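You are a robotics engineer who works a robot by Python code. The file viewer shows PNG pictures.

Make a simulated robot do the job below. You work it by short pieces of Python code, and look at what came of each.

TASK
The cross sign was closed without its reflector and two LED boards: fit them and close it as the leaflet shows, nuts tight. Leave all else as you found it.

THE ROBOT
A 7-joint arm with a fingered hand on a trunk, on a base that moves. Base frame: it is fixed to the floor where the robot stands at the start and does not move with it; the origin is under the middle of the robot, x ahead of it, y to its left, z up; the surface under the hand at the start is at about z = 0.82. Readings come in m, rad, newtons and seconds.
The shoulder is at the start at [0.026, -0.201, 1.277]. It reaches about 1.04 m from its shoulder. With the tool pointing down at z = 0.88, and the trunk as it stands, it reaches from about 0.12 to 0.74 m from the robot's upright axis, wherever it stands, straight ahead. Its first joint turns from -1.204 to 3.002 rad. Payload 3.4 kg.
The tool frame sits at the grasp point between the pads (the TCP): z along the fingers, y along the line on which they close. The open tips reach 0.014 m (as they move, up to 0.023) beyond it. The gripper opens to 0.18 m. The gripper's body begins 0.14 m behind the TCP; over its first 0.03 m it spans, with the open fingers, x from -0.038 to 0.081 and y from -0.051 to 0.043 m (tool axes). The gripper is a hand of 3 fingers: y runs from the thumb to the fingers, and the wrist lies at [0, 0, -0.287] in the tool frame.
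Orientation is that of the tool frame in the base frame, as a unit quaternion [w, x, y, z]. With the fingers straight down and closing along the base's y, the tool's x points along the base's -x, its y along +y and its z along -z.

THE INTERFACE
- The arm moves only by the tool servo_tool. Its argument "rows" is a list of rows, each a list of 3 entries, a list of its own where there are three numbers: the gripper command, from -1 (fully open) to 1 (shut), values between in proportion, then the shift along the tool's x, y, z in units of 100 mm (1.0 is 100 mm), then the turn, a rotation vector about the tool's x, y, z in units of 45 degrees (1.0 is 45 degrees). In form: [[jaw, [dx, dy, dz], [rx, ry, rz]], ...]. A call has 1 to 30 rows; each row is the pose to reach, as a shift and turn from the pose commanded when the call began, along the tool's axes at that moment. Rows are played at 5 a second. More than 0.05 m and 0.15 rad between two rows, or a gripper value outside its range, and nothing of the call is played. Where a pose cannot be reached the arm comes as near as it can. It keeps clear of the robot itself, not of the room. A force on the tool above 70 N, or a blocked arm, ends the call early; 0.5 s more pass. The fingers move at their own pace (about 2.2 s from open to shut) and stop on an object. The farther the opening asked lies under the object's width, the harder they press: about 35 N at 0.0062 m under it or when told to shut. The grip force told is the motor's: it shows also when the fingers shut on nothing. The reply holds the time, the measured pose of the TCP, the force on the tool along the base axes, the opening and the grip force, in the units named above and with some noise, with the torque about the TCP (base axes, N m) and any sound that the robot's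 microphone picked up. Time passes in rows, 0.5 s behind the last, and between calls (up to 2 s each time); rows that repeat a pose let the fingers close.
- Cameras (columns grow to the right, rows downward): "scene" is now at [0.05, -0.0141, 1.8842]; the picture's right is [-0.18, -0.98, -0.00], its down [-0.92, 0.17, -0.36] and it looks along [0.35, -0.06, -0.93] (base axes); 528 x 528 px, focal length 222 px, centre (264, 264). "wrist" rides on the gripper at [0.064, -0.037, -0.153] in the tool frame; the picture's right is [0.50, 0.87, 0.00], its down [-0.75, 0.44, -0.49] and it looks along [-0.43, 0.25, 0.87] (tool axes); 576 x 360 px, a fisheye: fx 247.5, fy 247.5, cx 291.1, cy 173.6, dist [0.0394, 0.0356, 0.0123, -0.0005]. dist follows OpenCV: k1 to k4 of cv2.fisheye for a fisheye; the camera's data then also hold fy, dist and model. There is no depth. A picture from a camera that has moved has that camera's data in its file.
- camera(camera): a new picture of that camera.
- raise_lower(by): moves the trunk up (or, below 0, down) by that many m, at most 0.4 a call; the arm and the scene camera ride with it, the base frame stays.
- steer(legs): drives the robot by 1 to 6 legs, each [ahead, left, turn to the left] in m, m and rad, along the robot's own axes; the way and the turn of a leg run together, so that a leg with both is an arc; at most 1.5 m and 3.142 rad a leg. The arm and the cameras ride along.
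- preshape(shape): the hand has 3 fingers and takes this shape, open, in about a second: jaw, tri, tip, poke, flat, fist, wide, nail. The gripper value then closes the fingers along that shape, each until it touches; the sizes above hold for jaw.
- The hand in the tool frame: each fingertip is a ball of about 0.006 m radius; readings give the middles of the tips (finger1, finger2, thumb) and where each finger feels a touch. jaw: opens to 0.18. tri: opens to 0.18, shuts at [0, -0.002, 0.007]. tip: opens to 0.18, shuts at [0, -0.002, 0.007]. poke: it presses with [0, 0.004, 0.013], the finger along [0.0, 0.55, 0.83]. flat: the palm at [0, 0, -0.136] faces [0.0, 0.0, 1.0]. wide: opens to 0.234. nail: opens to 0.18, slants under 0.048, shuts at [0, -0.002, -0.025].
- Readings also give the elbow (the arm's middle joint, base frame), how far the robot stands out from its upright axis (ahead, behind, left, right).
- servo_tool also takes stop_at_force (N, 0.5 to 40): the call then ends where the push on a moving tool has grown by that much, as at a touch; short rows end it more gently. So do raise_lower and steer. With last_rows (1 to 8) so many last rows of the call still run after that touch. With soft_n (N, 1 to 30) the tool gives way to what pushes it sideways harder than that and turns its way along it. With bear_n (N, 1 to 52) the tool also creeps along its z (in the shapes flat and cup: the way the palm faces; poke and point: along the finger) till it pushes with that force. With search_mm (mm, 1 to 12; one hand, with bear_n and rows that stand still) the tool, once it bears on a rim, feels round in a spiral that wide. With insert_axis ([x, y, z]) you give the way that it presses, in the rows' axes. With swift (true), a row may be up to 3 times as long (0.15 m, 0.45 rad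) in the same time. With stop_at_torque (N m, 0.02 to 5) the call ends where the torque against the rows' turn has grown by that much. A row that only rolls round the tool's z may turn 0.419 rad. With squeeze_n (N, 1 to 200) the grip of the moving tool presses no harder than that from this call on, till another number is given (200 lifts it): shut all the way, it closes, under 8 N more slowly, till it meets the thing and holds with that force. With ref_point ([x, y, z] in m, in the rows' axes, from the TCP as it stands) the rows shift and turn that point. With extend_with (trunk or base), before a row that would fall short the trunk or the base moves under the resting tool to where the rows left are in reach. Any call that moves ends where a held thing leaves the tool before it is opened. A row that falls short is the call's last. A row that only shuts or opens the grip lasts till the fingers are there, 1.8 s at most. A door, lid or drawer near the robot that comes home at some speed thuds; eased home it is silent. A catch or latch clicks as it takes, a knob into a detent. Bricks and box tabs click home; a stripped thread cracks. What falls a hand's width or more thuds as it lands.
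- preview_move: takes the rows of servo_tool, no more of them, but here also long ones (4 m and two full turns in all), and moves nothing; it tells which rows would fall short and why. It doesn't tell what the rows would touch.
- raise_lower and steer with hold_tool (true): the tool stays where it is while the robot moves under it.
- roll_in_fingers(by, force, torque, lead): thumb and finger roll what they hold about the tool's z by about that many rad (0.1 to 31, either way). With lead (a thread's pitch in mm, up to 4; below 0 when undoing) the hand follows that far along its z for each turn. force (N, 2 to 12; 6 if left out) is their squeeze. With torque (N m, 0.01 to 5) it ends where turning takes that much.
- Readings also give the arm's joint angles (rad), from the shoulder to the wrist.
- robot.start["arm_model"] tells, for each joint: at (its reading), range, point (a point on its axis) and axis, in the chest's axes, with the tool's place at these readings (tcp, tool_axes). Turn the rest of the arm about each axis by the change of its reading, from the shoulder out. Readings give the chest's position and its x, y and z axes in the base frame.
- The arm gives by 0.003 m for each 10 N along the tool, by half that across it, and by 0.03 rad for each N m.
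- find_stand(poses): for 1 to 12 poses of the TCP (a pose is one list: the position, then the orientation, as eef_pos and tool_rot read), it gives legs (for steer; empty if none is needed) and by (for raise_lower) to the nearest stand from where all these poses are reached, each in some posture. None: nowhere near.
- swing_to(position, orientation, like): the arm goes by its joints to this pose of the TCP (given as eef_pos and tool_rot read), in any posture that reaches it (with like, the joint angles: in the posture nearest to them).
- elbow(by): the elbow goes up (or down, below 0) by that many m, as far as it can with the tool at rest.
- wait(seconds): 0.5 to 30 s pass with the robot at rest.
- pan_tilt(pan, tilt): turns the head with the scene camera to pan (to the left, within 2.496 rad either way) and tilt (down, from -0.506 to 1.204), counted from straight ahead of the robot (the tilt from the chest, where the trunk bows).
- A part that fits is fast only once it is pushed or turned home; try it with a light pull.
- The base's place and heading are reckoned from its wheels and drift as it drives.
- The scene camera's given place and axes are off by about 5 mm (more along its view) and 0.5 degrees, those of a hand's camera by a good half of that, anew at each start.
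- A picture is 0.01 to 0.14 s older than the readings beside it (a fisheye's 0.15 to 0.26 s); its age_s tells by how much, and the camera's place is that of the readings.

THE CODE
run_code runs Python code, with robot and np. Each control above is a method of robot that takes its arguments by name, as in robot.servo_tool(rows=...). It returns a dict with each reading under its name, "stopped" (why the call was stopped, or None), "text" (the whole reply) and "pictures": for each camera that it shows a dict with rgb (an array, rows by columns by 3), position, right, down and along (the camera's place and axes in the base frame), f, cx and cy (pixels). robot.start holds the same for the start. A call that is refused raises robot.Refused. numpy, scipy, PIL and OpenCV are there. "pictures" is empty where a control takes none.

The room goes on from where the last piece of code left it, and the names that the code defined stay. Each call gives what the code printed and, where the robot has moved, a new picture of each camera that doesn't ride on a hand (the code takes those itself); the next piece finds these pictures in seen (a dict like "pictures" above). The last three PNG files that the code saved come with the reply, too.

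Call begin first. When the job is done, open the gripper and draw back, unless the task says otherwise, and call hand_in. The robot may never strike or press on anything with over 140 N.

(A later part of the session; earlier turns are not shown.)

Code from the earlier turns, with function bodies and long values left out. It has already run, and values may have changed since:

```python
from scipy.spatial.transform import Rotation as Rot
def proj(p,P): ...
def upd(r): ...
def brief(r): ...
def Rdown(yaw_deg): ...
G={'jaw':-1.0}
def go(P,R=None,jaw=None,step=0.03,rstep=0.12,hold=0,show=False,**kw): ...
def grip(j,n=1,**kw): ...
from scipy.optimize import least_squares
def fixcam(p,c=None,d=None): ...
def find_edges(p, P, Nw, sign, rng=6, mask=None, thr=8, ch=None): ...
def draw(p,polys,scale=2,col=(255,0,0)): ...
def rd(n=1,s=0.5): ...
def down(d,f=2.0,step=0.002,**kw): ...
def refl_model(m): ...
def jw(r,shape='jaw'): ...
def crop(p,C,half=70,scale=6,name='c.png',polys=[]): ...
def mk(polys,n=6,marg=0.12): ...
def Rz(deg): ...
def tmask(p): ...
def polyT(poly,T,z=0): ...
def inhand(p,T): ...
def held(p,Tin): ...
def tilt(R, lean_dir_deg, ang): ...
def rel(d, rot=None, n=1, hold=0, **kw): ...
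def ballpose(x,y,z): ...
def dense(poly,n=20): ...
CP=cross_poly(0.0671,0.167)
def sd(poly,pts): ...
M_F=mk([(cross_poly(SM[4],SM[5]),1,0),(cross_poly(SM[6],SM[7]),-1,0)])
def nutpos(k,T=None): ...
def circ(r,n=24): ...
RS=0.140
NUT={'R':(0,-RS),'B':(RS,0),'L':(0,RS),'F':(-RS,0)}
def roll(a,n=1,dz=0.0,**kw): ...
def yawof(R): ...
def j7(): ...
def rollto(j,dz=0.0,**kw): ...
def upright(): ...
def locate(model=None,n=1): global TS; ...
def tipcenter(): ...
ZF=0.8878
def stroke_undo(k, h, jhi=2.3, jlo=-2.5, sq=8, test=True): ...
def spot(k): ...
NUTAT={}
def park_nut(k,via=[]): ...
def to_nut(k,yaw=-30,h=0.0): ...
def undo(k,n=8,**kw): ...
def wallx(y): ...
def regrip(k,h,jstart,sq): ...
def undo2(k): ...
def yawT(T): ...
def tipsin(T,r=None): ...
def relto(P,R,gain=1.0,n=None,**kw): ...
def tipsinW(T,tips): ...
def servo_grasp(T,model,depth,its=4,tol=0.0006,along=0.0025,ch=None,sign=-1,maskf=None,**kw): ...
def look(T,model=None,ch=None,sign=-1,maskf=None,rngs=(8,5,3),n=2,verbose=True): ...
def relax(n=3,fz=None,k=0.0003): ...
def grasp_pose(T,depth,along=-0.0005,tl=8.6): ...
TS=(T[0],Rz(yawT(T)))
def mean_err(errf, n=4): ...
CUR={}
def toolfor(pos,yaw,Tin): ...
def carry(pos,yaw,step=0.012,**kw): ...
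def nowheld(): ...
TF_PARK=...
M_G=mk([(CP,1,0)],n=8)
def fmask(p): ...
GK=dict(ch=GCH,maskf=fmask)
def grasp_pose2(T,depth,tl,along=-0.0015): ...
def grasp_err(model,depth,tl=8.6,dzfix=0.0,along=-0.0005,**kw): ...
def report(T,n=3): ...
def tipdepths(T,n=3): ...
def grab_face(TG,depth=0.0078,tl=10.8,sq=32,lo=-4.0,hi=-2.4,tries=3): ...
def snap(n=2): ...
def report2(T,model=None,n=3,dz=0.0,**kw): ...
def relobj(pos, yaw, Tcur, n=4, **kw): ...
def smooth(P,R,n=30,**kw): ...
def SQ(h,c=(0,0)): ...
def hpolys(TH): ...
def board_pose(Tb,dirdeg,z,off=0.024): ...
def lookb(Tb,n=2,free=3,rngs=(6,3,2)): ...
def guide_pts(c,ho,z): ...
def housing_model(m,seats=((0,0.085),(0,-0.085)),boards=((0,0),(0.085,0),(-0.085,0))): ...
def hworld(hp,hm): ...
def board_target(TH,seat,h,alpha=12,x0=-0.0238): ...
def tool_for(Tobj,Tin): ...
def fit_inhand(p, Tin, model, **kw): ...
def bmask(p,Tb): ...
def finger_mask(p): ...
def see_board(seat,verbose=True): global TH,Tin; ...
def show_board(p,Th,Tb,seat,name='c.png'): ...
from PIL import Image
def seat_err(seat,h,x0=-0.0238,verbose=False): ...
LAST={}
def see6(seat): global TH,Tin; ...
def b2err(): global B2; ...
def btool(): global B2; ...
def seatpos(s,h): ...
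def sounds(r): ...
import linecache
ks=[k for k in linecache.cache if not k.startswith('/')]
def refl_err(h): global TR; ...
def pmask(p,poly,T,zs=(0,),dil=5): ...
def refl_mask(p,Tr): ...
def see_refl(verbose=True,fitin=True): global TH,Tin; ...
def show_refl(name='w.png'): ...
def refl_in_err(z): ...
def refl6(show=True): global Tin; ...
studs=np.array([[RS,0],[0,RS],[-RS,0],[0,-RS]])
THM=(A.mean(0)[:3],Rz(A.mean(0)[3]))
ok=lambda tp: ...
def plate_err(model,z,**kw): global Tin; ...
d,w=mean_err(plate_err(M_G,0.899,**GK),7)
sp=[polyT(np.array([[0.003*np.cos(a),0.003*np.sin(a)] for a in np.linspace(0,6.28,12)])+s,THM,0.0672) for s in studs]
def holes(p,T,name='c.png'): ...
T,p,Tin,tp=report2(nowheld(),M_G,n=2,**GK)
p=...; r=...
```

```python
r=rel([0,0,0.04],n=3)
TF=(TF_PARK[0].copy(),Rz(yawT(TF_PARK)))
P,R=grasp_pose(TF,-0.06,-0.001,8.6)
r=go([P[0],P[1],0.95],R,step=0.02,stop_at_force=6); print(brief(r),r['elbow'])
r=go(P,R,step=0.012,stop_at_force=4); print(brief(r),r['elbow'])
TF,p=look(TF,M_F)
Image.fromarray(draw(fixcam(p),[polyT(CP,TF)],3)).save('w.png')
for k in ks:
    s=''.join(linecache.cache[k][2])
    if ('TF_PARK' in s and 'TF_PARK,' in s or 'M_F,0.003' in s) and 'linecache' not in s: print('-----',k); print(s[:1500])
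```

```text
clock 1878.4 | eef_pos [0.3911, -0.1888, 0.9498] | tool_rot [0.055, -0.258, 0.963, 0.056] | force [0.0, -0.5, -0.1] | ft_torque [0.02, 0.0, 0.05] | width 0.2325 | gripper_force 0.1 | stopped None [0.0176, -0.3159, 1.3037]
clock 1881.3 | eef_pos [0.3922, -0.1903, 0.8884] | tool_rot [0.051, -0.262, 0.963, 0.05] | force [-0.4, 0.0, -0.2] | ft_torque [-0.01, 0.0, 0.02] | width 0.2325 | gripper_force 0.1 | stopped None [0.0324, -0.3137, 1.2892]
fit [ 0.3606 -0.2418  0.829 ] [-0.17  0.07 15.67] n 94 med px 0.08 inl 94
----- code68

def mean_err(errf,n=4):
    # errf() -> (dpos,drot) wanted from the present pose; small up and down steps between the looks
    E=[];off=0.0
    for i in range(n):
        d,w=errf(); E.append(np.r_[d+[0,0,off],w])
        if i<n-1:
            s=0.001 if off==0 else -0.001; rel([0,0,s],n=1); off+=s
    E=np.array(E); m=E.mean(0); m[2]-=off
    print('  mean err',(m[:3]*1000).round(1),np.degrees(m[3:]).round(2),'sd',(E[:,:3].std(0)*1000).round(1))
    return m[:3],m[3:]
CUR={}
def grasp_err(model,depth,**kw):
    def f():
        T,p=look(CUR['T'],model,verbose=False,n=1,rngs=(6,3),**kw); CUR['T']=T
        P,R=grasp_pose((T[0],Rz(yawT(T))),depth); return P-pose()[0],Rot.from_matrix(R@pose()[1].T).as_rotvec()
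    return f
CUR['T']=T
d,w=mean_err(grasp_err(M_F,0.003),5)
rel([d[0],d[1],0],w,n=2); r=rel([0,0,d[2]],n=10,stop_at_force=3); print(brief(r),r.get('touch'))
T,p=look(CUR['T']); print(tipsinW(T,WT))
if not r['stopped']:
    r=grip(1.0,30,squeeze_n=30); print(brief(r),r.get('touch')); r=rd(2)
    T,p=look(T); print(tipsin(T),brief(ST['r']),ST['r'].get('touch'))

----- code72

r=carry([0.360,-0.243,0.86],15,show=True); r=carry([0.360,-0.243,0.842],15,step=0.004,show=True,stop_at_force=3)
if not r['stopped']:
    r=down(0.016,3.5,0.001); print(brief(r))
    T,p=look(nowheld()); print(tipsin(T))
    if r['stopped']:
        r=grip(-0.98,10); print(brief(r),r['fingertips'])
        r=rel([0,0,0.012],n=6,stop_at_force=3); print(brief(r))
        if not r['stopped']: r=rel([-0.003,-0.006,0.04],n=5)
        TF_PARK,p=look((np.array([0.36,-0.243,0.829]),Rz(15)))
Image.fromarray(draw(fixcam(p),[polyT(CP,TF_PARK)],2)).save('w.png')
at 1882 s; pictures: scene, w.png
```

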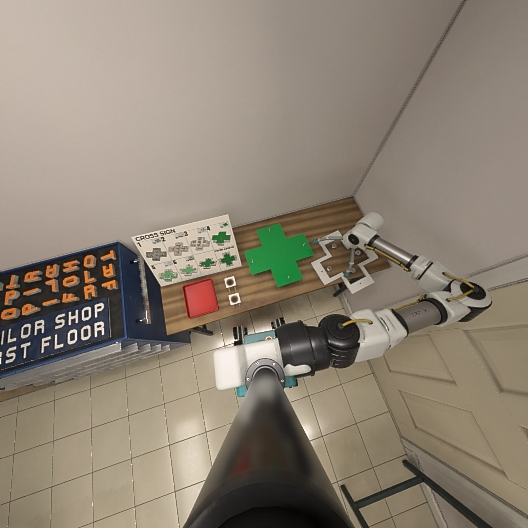

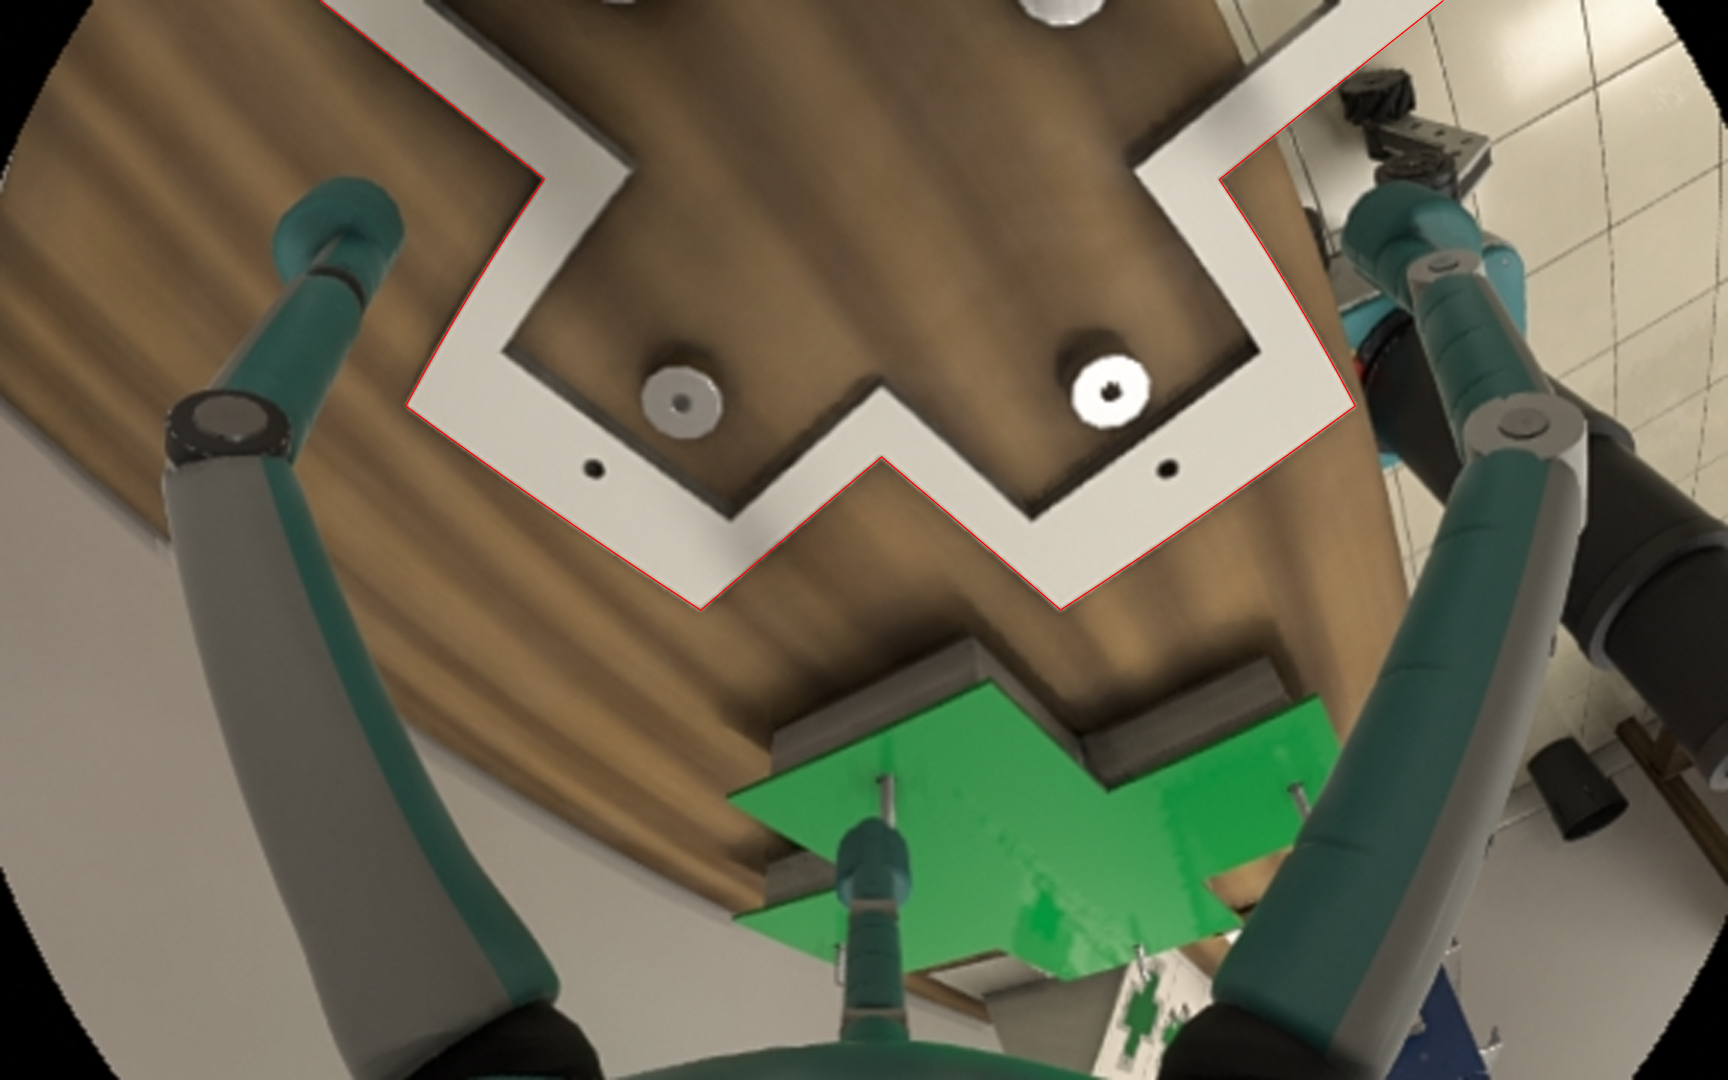

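```python
TF=(TF[0],Rz(yawT(TF)))
P,R=grasp_pose(TF,-0.030,-0.001,8.6); r=go(P,R,jaw=-1,step=0.008,stop_at_force=3); print(brief(r))
CUR['T']=TF
d,w=mean_err(grasp_err(M_F,-0.012,8.6,0.0,-0.001),4)
rel([d[0],d[1],0],w,n=2); r=rel([0,0,d[2]],n=12,stop_at_force=2.5); print(brief(r),r.get('touch'))
d,w=mean_err(grasp_err(M_F,-0.012,8.6,0.0,-0.001),4)
rel([d[0],d[1],0],w,n=2,stop_at_force=2.5)
r=down(0.018,f=2.0,step=0.001); print(brief(r),r.get('touch'))
T,p,Ti,tp=report2(CUR['T'],M_F,n=2)
Image.fromarray(draw(fixcam(p),[polyT(CP,T)],3)).save('w.png')
```

```text
clock 1883.5 | eef_pos [0.3908, -0.1881, 0.8591] | tool_rot [0.052, -0.262, 0.962, 0.054] | force [0.2, 0.6, 0.4] | ft_torque [0.01, -0.01, -0.03] | width 0.2325 | gripper_force 0.0 | stopped None
  mean err [  0.5   1.9 -19.7] [-0.06 -0.11  0.2 ] sd [0.5 0.6 0.9]
clock 1891.3 | eef_pos [0.3912, -0.1862, 0.8444] | tool_rot [0.054, -0.266, 0.961, 0.054] | force [-0.3, 0.6, -0.2] | ft_torque [0.0, 0.01, 0.01] | width 0.2325 | gripper_force 0.0 | stopped None None
  mean err [-1.  -1.5 -1.4] [-0.14  0.24 -0.15] sd [0.6 0.9 0.9]
clock 1899.9 | eef_pos [0.3909, -0.186, 0.826] | tool_rot [0.054, -0.264, 0.962, 0.054] | force [-0.4, -0.1, 0.9] | ft_torque [-0.01, 0.06, 0.01] | width 0.2325 | gripper_force 0.1 | stopped None [[0.1068, 0.0615, -0.004], None, None]
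 T [ 0.3599 -0.2408  0.8302] [-0.17  0.08 15.68] in hand [ 52.8 -30.4 -13. ] [ 173.77   -6.4  -164.49]
   tips [[-76.2, 74.8, -3.0], [129.6, 130.7, 25.0], [76.0, -76.1, -4.1]] touch z [None, None, None] f [ 0.2  0.2 -0.3] [-0.04  0.02 -0.02] grip 0.2
at 1901 s; pictures: scene, w.png
```

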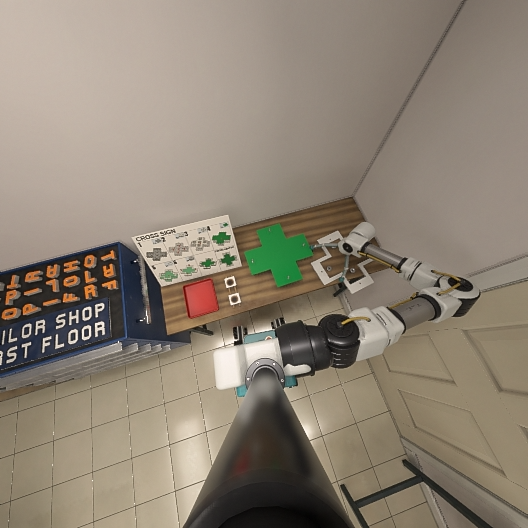

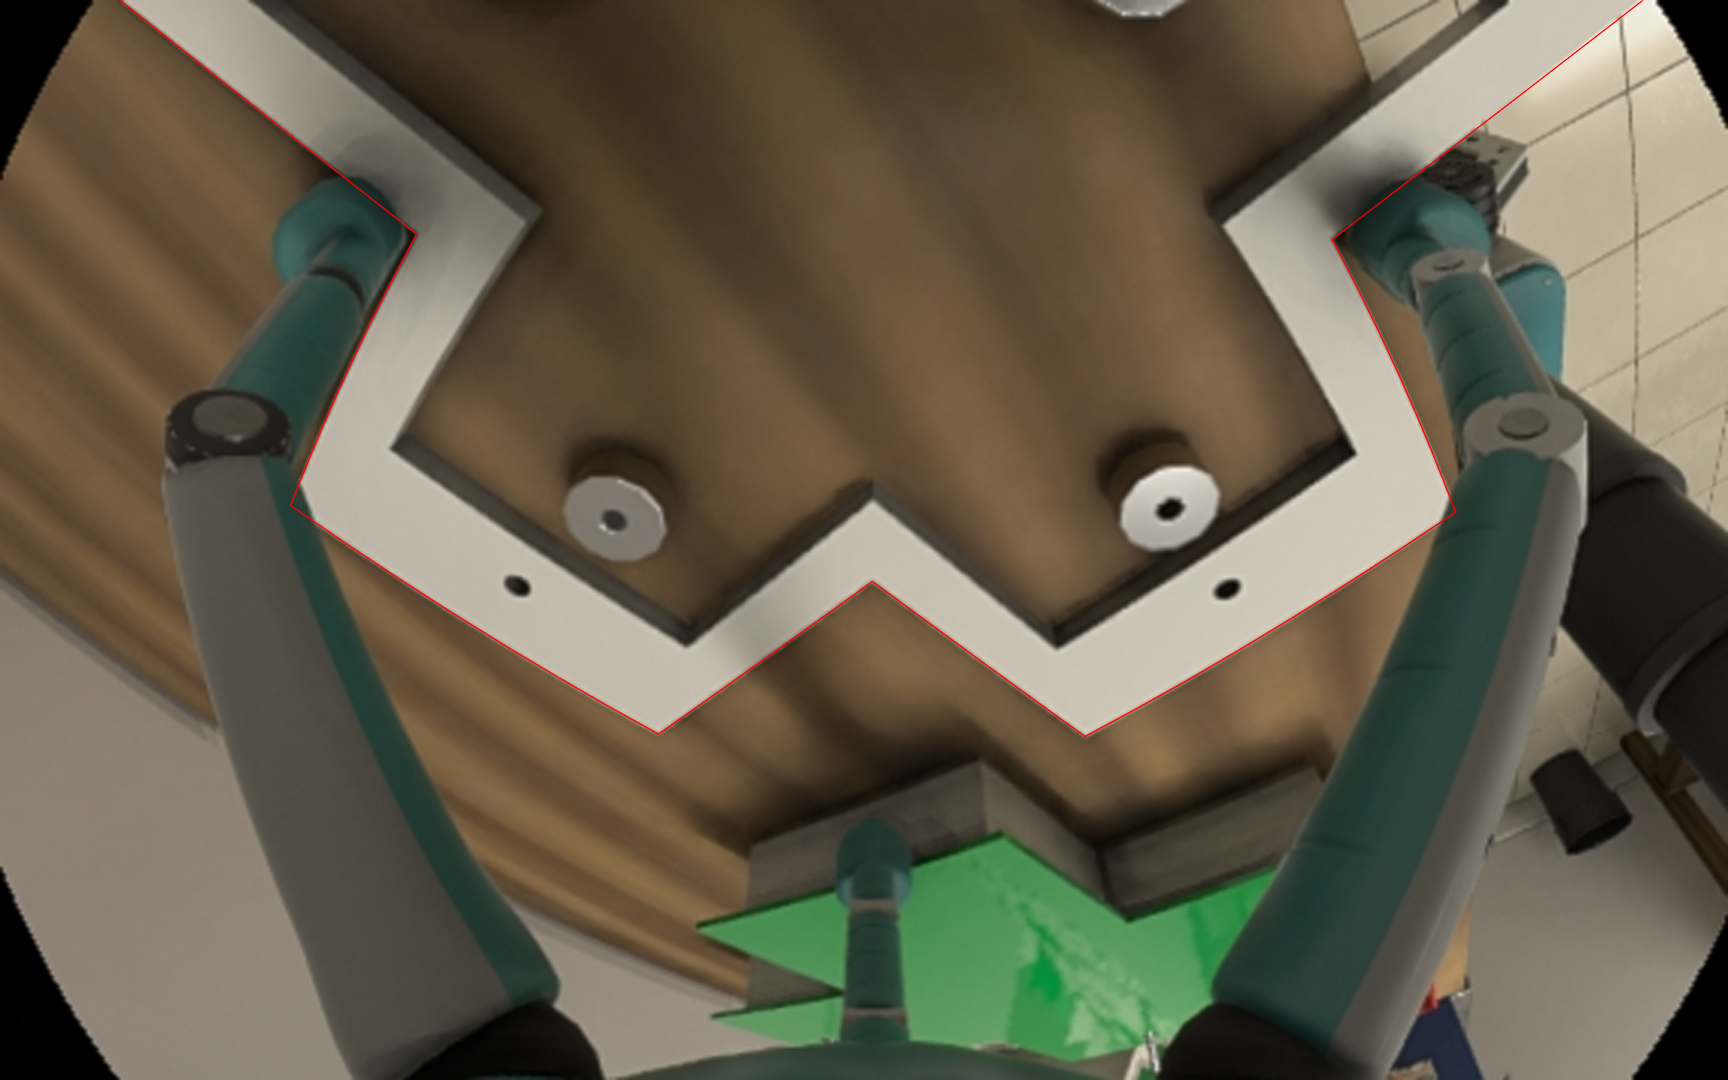

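```python
r=rel([0,0,0.0013],n=1)
r=grip(1.0,30,squeeze_n=30); r=grip(1.0,8); print(brief(r),sounds(r))
T,p,Tin,tp=report2(T,M_F)
if tp[:,2].max()<-1.2:
    r=rel([0,0,0.003],n=3,stop_at_force=10); print(brief(r))
    T,p,Tin,tp=report2(nowheld(),M_F,n=2)
    if tp[:,2].max()<-1.0:
        r=rel([0,0,0.005],n=4,stop_at_force=10); print(brief(r))
        T,p,Tin,tp=report2(nowheld(),M_F,n=2)
Image.fromarray(draw(fixcam(p),[polyT(CP,T)],2)).save('w.png')
```

```text
clock 1910.0 | eef_pos [0.3894, -0.188, 0.8273] | tool_rot [0.055, -0.264, 0.962, 0.05] | force [0.5, 0.3, 3.6] | ft_torque [-0.14, -0.18, 0.1] | width 0.1832 | gripper_force 29.3 | stopped None []
 T [ 0.3588 -0.2392  0.83  ] [-0.15  0.13 15.97] in hand [ 51.9 -27.9 -10. ] [ 174.07   -6.4  -164.9 ]
   tips [[-69.8, 71.8, -3.6], [70.7, 69.8, -3.1], [73.4, -70.3, -3.3]] touch z [np.float64(-1.4), np.float64(-2.8), np.float64(-1.2)] f [-1.3 -0.7  3.8] [-0.1  -0.21  0.12] grip 29.4
clock 1913.3 | eef_pos [0.3896, -0.1876, 0.8299] | tool_rot [0.053, -0.263, 0.962, 0.053] | force [0.6, -0.5, -1.9] | ft_torque [0.04, -0.15, -0.01] | width 0.1824 | gripper_force 29.7 | stopped None
 T [ 0.3597 -0.237   0.8297] [ 0.1   0.42 15.23] in hand [ 51.1 -27.4  -9.5] [ 173.95   -6.45 -164.24]
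   tips [[-69.2, 71.5, -2.8], [69.8, 70.0, -2.6], [73.5, -70.3, -2.8]] touch z [np.float64(-2.2), np.float64(-1.5), np.float64(-0.7)] f [ 0.2  0.1 -1.6] [ 0.02 -0.15 -0.01] grip 30.5
clock 1916.3 | eef_pos [0.3902, -0.187, 0.8343] | tool_rot [0.053, -0.263, 0.962, 0.055] | force [0.2, 0.4, -1.8] | ft_torque [0.05, -0.06, 0.03] | width 0.1816 | gripper_force 30.7 | stopped None
 T [ 0.3603 -0.2388  0.8366] [ 0.02  0.78 15.58] in hand [ 51.7 -27.8  -9.6] [ 173.71   -6.92 -164.6 ]
   tips [[-70.0, 72.4, -2.7], [70.1, 70.2, -1.9], [73.4, -70.2, -2.6]] touch z [np.float64(-0.6), np.float64(-2.1), np.float64(-0.4)] f [-0.2  0.2 -1.9] [ 0.1  -0.05  0.  ] grip 29.7
at 1918 s; pictures: scene, w.png
```

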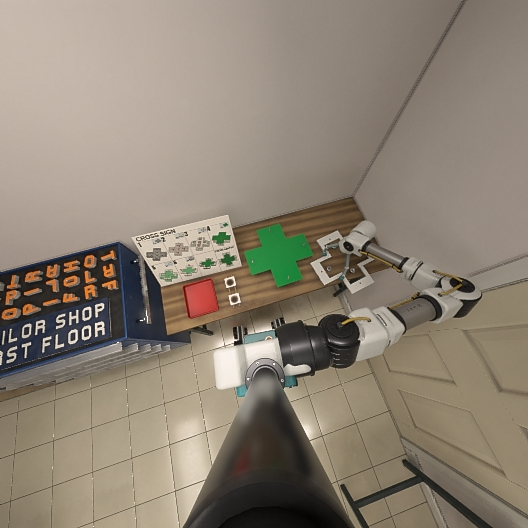

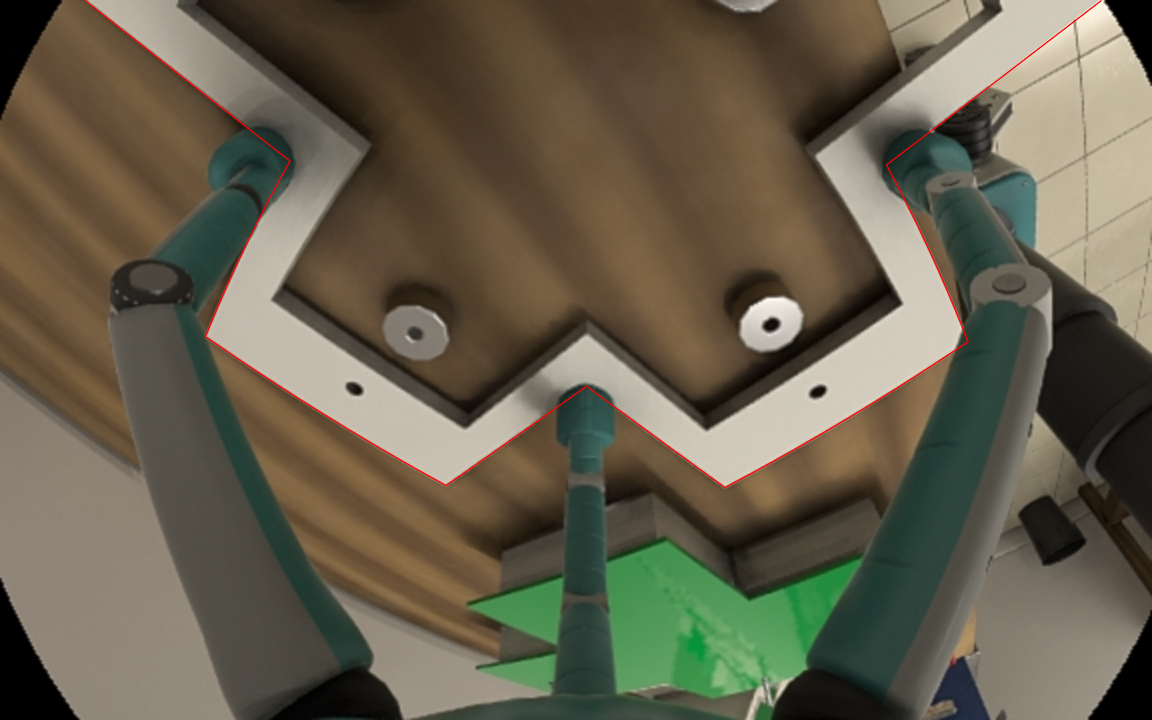

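```python
for k in range(2):
    rel([0,0,0.003],n=2); rel([0,0,-0.003],n=2)
robot.wait(seconds=3)
T,p,Tin,tp=report2(nowheld(),M_F,n=3)
if tp[:,2].max()<-1.3:
    r=smooth(*toolfor([T[0][0],T[0][1],0.856],yawT(T),Tin),n=8); print(brief(r))
    T,p,Tin,tp=report2(nowheld(),M_F,n=3)
```

```text
T [ 0.3589 -0.2367  0.8368] [ 0.03  1.13 15.57] in hand [ 51.7 -27.   -9.7] [ 173.72   -7.12 -164.47]
   tips [[-70.3, 72.6, -3.9], [70.2, 70.4, -2.4], [73.8, -70.8, -2.4]] touch z [np.float64(-1.5), np.float64(-1.5), np.float64(-0.3)] f [-0.2  0.2 -2.2] [ 0.1  -0.07 -0.01] grip 29.7
clock 1929.3 | eef_pos [0.3896, -0.1861, 0.8587] | tool_rot [0.062, -0.263, 0.961, 0.054] | force [-0.7, 0.2, -2.2] | ft_torque [0.08, -0.09, -0.02] | width 0.1818 | gripper_force 30.2 | stopped None
 T [ 0.358  -0.2349  0.8595] [-0.14  0.04 15.58] in hand [ 51.7 -27.1  -9.6] [ 173.75   -7.1  -164.52]
   tips [[-70.2, 72.6, -3.8], [70.3, 70.4, -2.4], [73.8, -70.8, -2.4]] touch z [np.float64(-1.6), np.float64(-2.2), np.float64(0.4)] f [ 0.1 -0.3 -2. ] [ 0.11 -0.07 -0.01] grip 29.9
at 1931 s; pictures: scene
```

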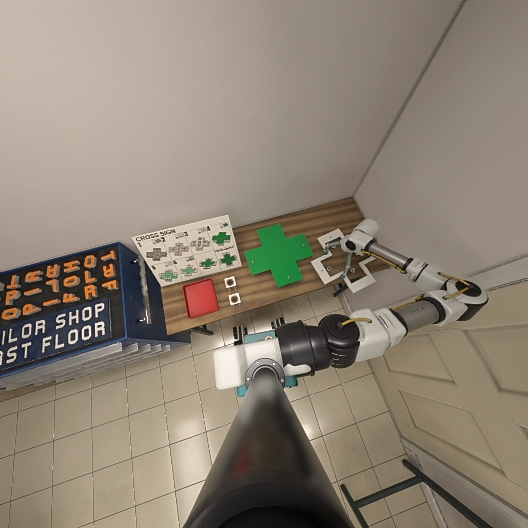

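```python
r=smooth(*toolfor([T[0][0],T[0][1],0.917],yawT(T),Tin),n=12); print(brief(r))
T,p,Tin,tp=report2(nowheld(),M_F,n=1)
if tp[:,2].max()<-1.0:
    r=smooth(*toolfor([THM[0][0],THM[0][1],0.917],yawT(THM),Tin),n=30); print(brief(r))
    T,p,Tin,tp=report2(nowheld(),M_F,n=1)
sp=[polyT(np.array([[0.003*np.cos(a),0.003*np.sin(a)] for a in np.linspace(0,6.28,12)])+s,THM,0.0672) for s in studs]
Image.fromarray(draw(fixcam(p),[polyT(CP,T)]+sp,3)).save('w.png')
```

```text
clock 1934.4 | eef_pos [0.3877, -0.184, 0.9161] | tool_rot [0.061, -0.264, 0.961, 0.054] | force [-0.4, -0.3, -1.8] | ft_torque [0.08, -0.06, -0.01] | width 0.1818 | gripper_force 29.8 | stopped None
 T [ 0.3577 -0.2342  0.9176] [-0.11 -0.1  15.51] in hand [ 51.8 -27.   -9.5] [ 173.84   -7.04 -164.49]
   tips [[-70.2, 72.5, -3.7], [70.3, 70.3, -2.4], [73.9, -70.9, -2.2]] touch z [np.float64(-1.6), np.float64(-2.0), np.float64(-0.6)] f [-0.4 -0.1 -2.2] [ 0.09 -0.04  0.02] grip 30.1
clock 1942.1 | eef_pos [0.4897, 0.1446, 0.916] | tool_rot [0.065, -0.203, 0.976, 0.049] | force [-0.8, 0.1, -1.2] | ft_torque [0.11, -0.06, -0.04] | width 0.1818 | gripper_force 30.5 | stopped None
 T [0.4521 0.0978 0.917 ] [-0.02  0.03  8.38] in hand [ 51.6 -27.1  -9.3] [ 173.9    -7.07 -164.54]
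   tips [[-70.3, 72.6, -3.6], [70.2, 70.3, -2.3], [73.6, -70.9, -1.9]] touch z [np.float64(-0.8), np.float64(-1.9), np.float64(-0.4)] f [ 0.   0.4 -1.5] [ 0.11 -0.06 -0.02] grip 29.9
at 1943 s; pictures: scene, w.png
```

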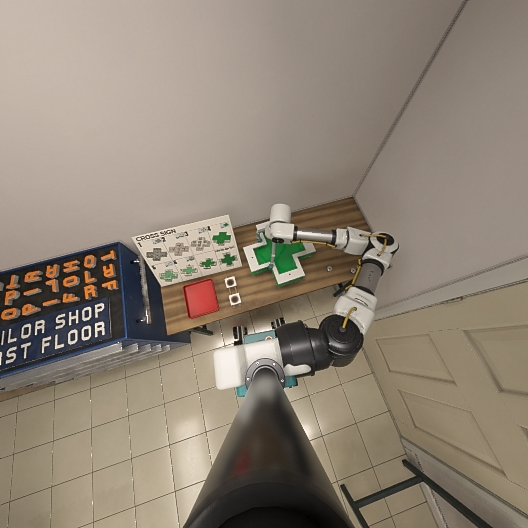

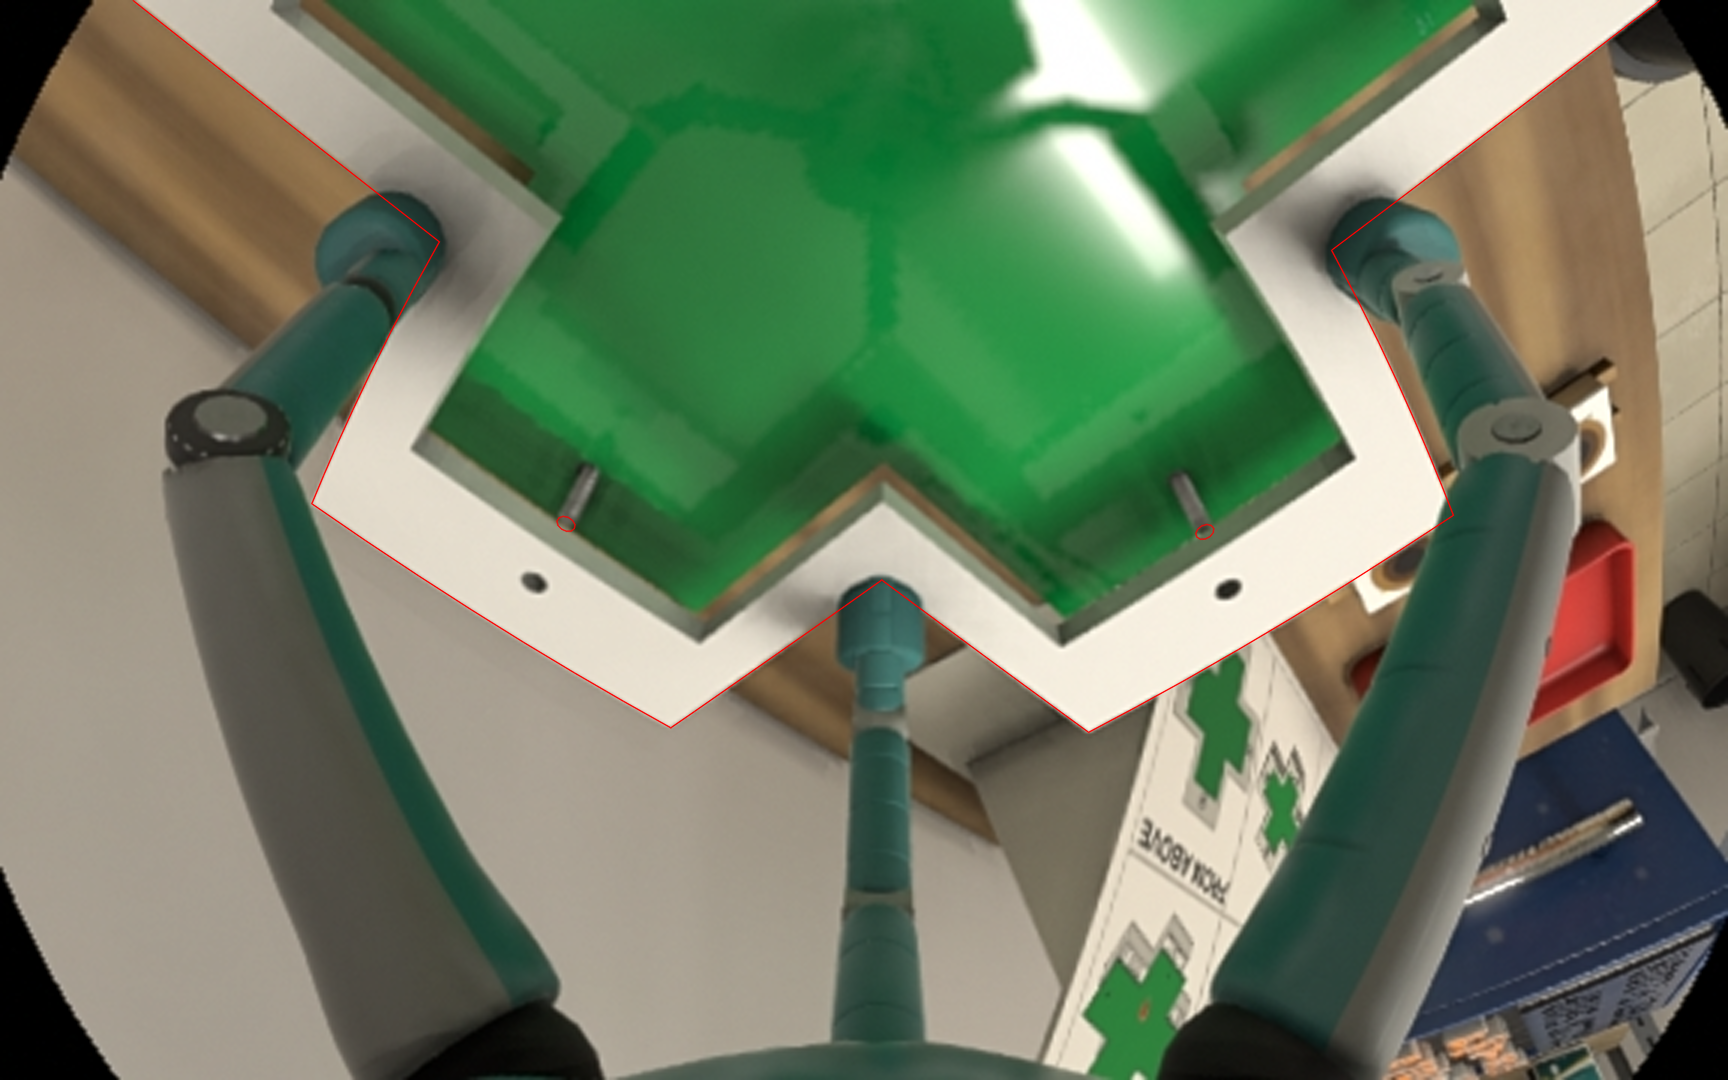

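```python
d,w=mean_err(plate_err(M_F,0.904),3)
r=rel(d,w,n=6,stop_at_force=2.5); print(brief(r))
d,w=mean_err(plate_err(M_F,0.904),7)
r=rel([d[0],d[1],-0.002],w,n=2,stop_at_force=2); 
r=down(0.016,f=2.0,step=0.0008); print(brief(r),sounds(r))
T,p,Tin,tp=report2(nowheld(),M_F,n=2)
p=snap(4); holes(p,T)
```

```text
mean err [ -1.3  -1.4 -13.2] [ 0.04 -0.07 -0.17] sd [0.1 1.4 0.5]
clock 1948.2 | eef_pos [0.4887, 0.1418, 0.9043] | tool_rot [0.065, -0.199, 0.976, 0.052] | force [-0.2, -0.3, -1.8] | ft_torque [0.08, -0.06, -0.01] | width 0.1814 | gripper_force 30.4 | stopped None
  mean err [-0.   1.4  0.8] [-0.22  0.02  0.24] sd [0.  0.4 0.7]
clock 1963.4 | eef_pos [0.4887, 0.1439, 0.8859] | tool_rot [0.065, -0.203, 0.976, 0.05] | force [-0.2, 0.2, -1.1] | ft_torque [0.11, -0.09, -0.04] | width 0.1819 | gripper_force 30.4 | stopped None []
 T [0.4511 0.0972 0.8854] [-0.03 -0.03  8.27] in hand [ 51.5 -27.1  -9.1] [ 173.94   -7.03 -164.47]
   tips [[-70.4, 72.4, -3.3], [69.9, 70.4, -2.2], [73.5, -70.8, -1.8]] touch z [np.float64(-2.0), np.float64(-1.7), np.float64(-0.5)] f [-0.4 -0.2 -2.1] [ 0.1  -0.06 -0.04] grip 30.4
at 1965 s; pictures: scene, c.png
```

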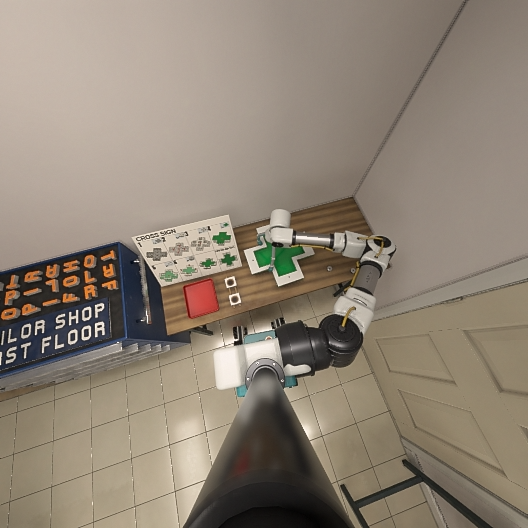

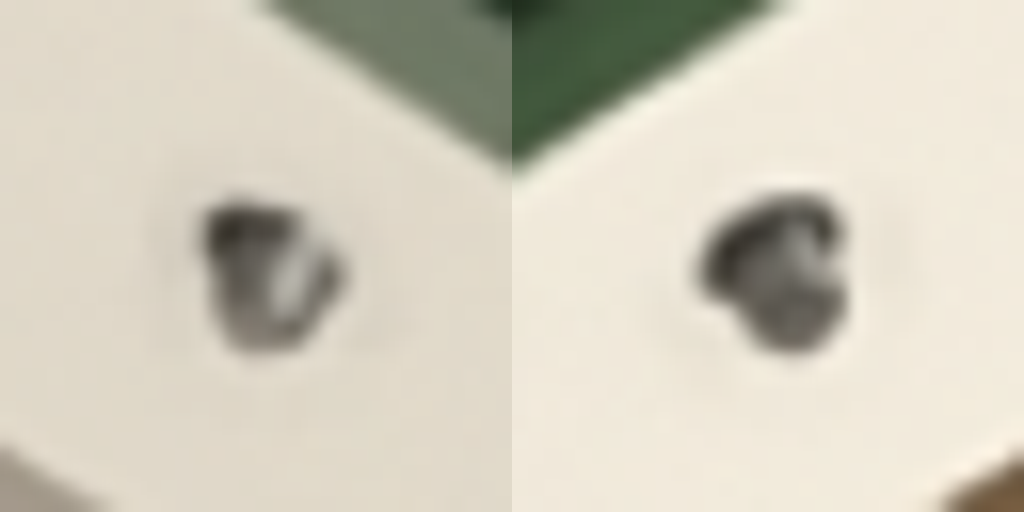

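```python
r=down(0.016,f=3.5,step=0.001); print(brief(r),sounds(r))
T,p,Tin,tp=report2(nowheld(),M_F,n=2)
if T[0][2]<0.877:
    r=grip(-0.97,10); print(brief(r),sounds(r))
    r=rel([0,0,0.045],n=9,stop_at_force=3); print(brief(r),sounds(r))
    TF,p=look(T,M_F)
Image.fromarray(draw(fixcam(p),[polyT(CP,TF)],2)).save('w.png')
print(NUTAT,TS,ZF,RS)
```

```text
clock 1968.9 | eef_pos [0.4877, 0.1446, 0.8735] | tool_rot [0.065, -0.203, 0.976, 0.047] | force [0.0, 0.3, -1.5] | ft_torque [0.05, -0.03, 0.03] | width 0.1819 | gripper_force 29.8 | stopped stopped in row 15: the force on the tool changed by as much as was asked; the commanded pose now lies on the row's line, as far along as the tool got []
 T [0.4508 0.0976 0.8738] [-0.09  0.08  8.39] in hand [ 51.5 -27.1  -9.1] [ 173.95   -7.09 -164.49]
   tips [[-71.1, 72.4, -3.3], [70.5, 69.7, -2.5], [72.7, -69.7, -1.9]] touch z [np.float64(-1.6), np.float64(-1.4), np.float64(-0.2)] f [-0.4  0.3 -1.6] [ 0.04 -0.04 -0.06] grip 30.2
clock 1974.2 | eef_pos [0.4883, 0.1428, 0.8742] | tool_rot [0.065, -0.2, 0.977, 0.048] | force [0.0, 1.3, 1.1] | ft_torque [-0.05, 0.02, -0.07] | width 0.2307 | gripper_force 0.0 | stopped None []
clock 1976.5 | eef_pos [0.4872, 0.1436, 0.9184] | tool_rot [0.065, -0.202, 0.976, 0.047] | force [0.3, -1.0, 0.6] | ft_torque [-0.02, 0.03, 0.0] | width 0.2307 | gripper_force 0.1 | stopped None []
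fit [0.4507 0.0971 0.875 ] [-0.17  0.14  8.16] n 94 med px 0.08 inl 92
{'R': array([ 0.3895, -0.3236,  0.8351]), 'L': array([ 0.3312, -0.1469,  0.8347]), 'F': array([ 0.2971, -0.263 ,  0.8352]), 'B': array([ 0.4517, -0.2089,  0.836 ])} (array([0.4511, 0.1009, 0.8753]), array([[ 0.9898, -0.1427,  0.    ],
       [ 0.1427,  0.9898,  0.    ],
       [ 0.    ,  0.    ,  1.    ]])) 0.8878 0.14
at 1977 s; pictures: scene, w.png
```

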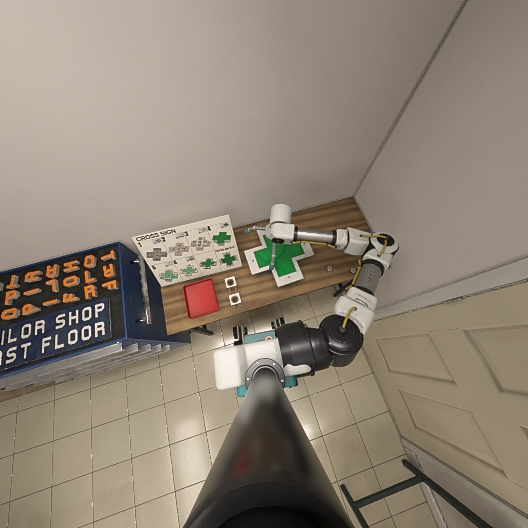

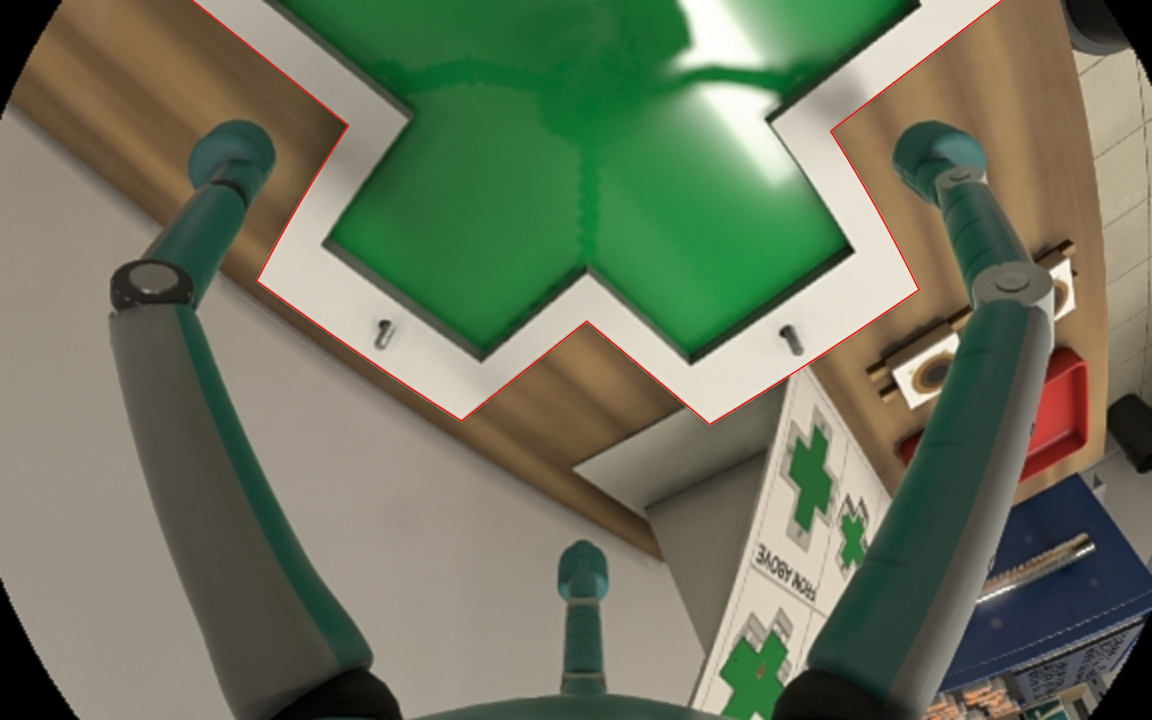

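```python
r=rel([0,0,0.04],n=3)
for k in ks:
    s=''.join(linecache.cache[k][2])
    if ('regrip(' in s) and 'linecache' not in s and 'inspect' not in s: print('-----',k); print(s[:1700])
print(NUT)
```

```text
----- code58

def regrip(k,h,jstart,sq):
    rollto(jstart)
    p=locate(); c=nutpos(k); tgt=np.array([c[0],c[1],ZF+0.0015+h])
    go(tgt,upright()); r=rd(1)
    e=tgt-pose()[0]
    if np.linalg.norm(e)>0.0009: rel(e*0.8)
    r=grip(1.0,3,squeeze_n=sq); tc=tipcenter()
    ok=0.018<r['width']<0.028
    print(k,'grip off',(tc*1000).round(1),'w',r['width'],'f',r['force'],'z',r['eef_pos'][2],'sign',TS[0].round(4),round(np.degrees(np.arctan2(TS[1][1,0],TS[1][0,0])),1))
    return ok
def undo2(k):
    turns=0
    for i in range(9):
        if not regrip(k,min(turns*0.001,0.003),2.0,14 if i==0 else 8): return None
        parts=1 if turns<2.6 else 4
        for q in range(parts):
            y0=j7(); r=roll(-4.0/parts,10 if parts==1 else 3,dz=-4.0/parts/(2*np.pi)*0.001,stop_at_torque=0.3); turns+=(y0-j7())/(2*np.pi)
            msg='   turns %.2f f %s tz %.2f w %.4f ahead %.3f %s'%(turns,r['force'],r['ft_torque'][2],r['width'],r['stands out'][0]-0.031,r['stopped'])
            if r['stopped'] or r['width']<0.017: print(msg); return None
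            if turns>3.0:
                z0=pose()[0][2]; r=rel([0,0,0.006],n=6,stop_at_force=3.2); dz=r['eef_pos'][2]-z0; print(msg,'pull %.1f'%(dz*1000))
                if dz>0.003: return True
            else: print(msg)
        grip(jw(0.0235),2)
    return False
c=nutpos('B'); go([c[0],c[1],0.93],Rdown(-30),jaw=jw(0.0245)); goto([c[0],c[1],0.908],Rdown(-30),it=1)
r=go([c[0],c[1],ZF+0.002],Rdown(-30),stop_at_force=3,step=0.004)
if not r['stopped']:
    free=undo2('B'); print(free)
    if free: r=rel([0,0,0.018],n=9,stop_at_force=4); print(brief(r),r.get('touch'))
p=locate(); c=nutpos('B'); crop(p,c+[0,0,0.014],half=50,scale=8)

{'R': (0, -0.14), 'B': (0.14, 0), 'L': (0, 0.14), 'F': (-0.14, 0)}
at 1978 s; pictures: scene
```

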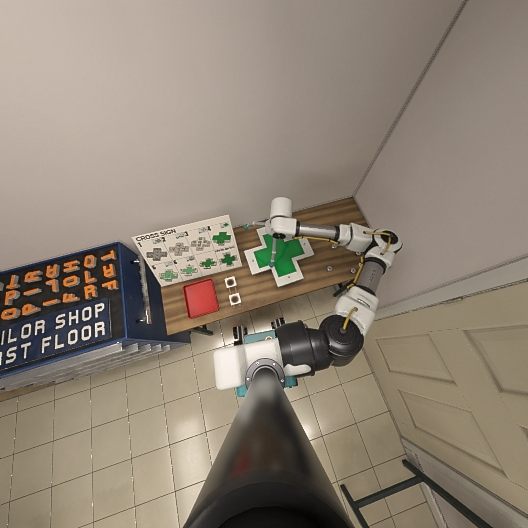

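```python
TS=(TF[0].copy(),Rz(yawT(TF)))
r=go([0.46,0.05,0.96],Rdown(-10),rstep=0.1)
upd(robot.preshape(shape='tip')); G['jaw']=-1; r=grip(jw(0.028),8); print(r['fingertips'],r['shape'])
aa=np.linspace(0,2*np.pi,24,endpoint=False); NR=np.c_[np.cos(aa),np.sin(aa),0*aa]
M_N=(NR*0.0118,NR)
def fit_nut(p,c,rngs=(7,4,2.5),verbose=True,ch=[0,0,1],sign=-1,thr=4):
    q=fixcam(p); c=np.array(c,float); m=tmask(p)
    for rng in rngs:
        e,n,ok=find_edges(q,M_N[0]+c,M_N[1],sign,rng=rng,mask=m,thr=thr,ch=ch)
        s=least_squares(lambda z:np.r_[((proj(q,M_N[0]+c+[z[0],z[1],0])-e)*n).sum(1)[ok]/0.4,z/0.05],[0,0],loss='cauchy',x_scale=0.001)
        c=c+[s.x[0],s.x[1],0]
    if verbose: print('nut',c,'n',ok.sum(),'med %.2f'%(np.median(np.abs(s.fun))*0.4))
    return c
ZN=0.8355
k='R'; c=np.r_[NUTAT[k][:2],ZN]
r=go([0.42,-0.15,0.95],Rdown(-45),rstep=0.12); r=go([c[0],c[1],0.92],Rdown(-45)); print(brief(r),r['stands out'],r['elbow'])
r=go([c[0],c[1],0.865],Rdown(-45),step=0.012,stop_at_force=3)
p=snap(2); c=fit_nut(p,c)
crop(p,c,half=60,scale=7,polys=[polyT(circ(0.012),(c,np.eye(3)))])
```

```text
[[0.0252, 0.014, 0.0081], [-0.0246, 0.0139, 0.0069], [0.0003, -0.0273, 0.0067]] tip
clock 1988.4 | eef_pos [0.3906, -0.3244, 0.9204] | tool_rot [0.0, 0.384, 0.923, 0.0] | force [0.2, -0.3, 0.3] | ft_torque [-0.01, -0.01, 0.0] | width 0.0443 | gripper_force 0.1 | stopped None [0.497, 0.273, 0.26, 0.657] [0.0287, -0.3125, 1.2952]
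nut [ 0.389  -0.3235  0.8355] n 24 med 0.65
at 1992 s; pictures: scene, c.png
```

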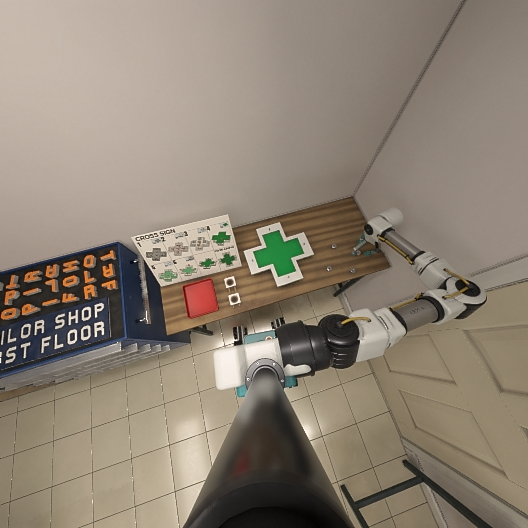

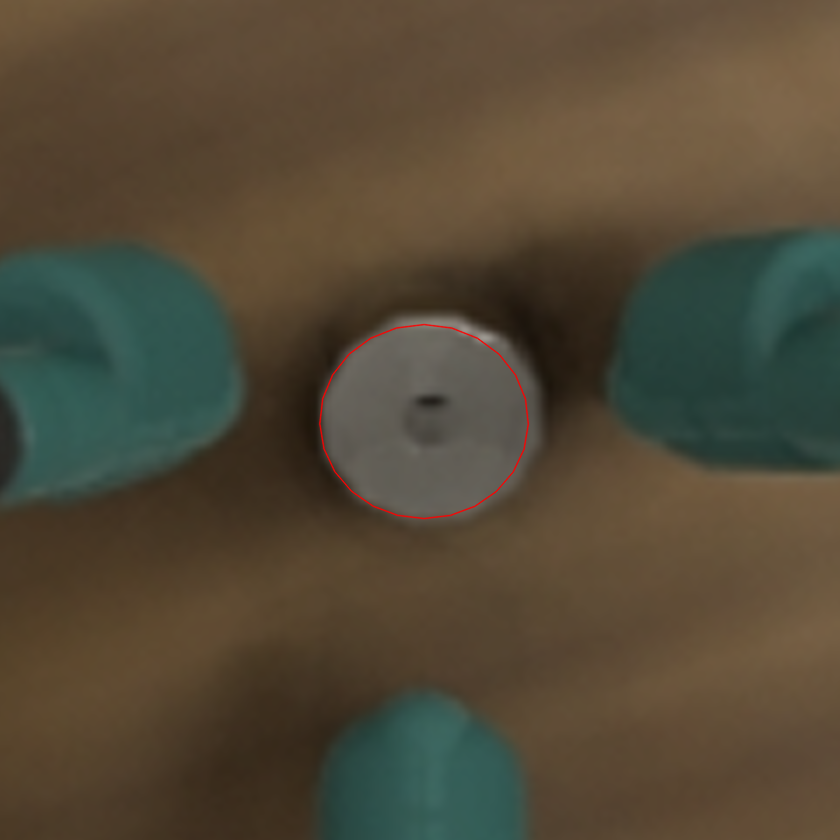

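```python
def fit_nut(p,c,rngs=(7,4,2.5),verbose=True,ch=[0,0,1],sign=-1,thr=4,r0=0.0126):
    q=fixcam(p); c=np.array(c,float); m=tmask(p); rr=r0
    for rng in rngs:
        e,n,ok=find_edges(q,NR*rr+c,NR,sign,rng=rng,mask=m,thr=thr,ch=ch)
        s=least_squares(lambda z:np.r_[((proj(q,NR*(rr+z[2])+c+[z[0],z[1],0])-e)*n).sum(1)[ok]/0.4,z[:2]/0.05,(rr+z[2]-r0)/0.0003],[0,0,0],loss='cauchy',x_scale=0.001)
        c=c+[s.x[0],s.x[1],0]; rr+=s.x[2]
    if verbose: print('nut',c,'r %.4f'%rr,'n',ok.sum(),'med %.2f'%(np.median(np.abs(s.fun))*0.4))
    return c
def pick_nut(c,yaw=-45):
    R=Rdown(yaw)
    r=go([c[0],c[1],0.853],R,step=0.006,stop_at_force=3)
    cur={'c':c}
    def f():
        p=snap(1); cur['c']=fit_nut(p,cur['c'],verbose=False); return np.r_[cur['c'][:2],0.853]-p['tcp'],Rot.from_matrix(R@p['R'].T).as_rotvec()
    d,w=mean_err(f,3); r=rel([d[0],d[1],0],w,n=1)
    r=down(0.022,f=2.0,step=0.002); print('table',brief(r))
    if r['stopped']: r=rel([0,0,0.0017],n=1)
    r=grip(1.0,4,squeeze_n=8); print(brief(r),tipcenter()*1000)
    r=rel([0,0,0.03],n=5); print(brief(r),r['touch'])
    return 0.018<r['width']<0.028
c=fit_nut(p,c); print(pick_nut(c))
p=snap(3)
cn=p['tcp']+p['R']@np.array([0,0,0.0005]); cn=fit_nut(p,cn,rngs=(4,2.5)); print('in tool',p['R'].T@(cn-p['tcp'])*1000,tipcenter()*1000)
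crop(p,cn,half=45,scale=9,polys=[polyT(circ(0.0126),(cn,np.eye(3))),polyT(circ(0.003),(cn,np.eye(3)))])
```

```text
nut [ 0.3889 -0.3225  0.8355] r 0.0127 n 24 med 0.09
  mean err [-1.  -0.8 -0.7] [ 0.08 -0.1  -0.42] sd [0.4 0.1 0.7]
table clock 1999.4 | eef_pos [0.3879, -0.3214, 0.8344] | tool_rot [-0.002, 0.383, 0.924, 0.0] | force [0.0, -1.5, 0.1] | ft_torque [0.04, 0.0, -0.03] | width 0.0443 | gripper_force 0.0 | stopped stopped in row 11: the force on the tool changed by as much as was asked; the commanded pose now lies on the row's line, as far along as the tool got
clock 2001.9 | eef_pos [0.3877, -0.3226, 0.8364] | tool_rot [-0.002, 0.383, 0.924, 0.0] | force [-0.4, -0.3, -0.7] | ft_torque [0.0, 0.02, 0.04] | width 0.0234 | gripper_force 7.7 | stopped None [-1.7141 -0.6992 16.7885]
clock 2003.5 | eef_pos [0.3872, -0.3231, 0.8661] | tool_rot [-0.002, 0.383, 0.924, 0.0] | force [-0.3, 0.0, -0.3] | ft_torque [-0.03, 0.02, -0.01] | width 0.0234 | gripper_force 7.8 | stopped None [[0.0096, 0.0045, 0.0077], [-0.011, 0.0079, 0.0071], [0.0008, -0.0132, 0.0051]]
True
nut [ 0.3877 -0.322   0.8648] r 0.0126 n 9 med 0.04
in tool [0.0664 0.0575 0.4999] [-1.7141 -0.6992 16.7885]
at 2004 s; pictures: scene, c.png
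```

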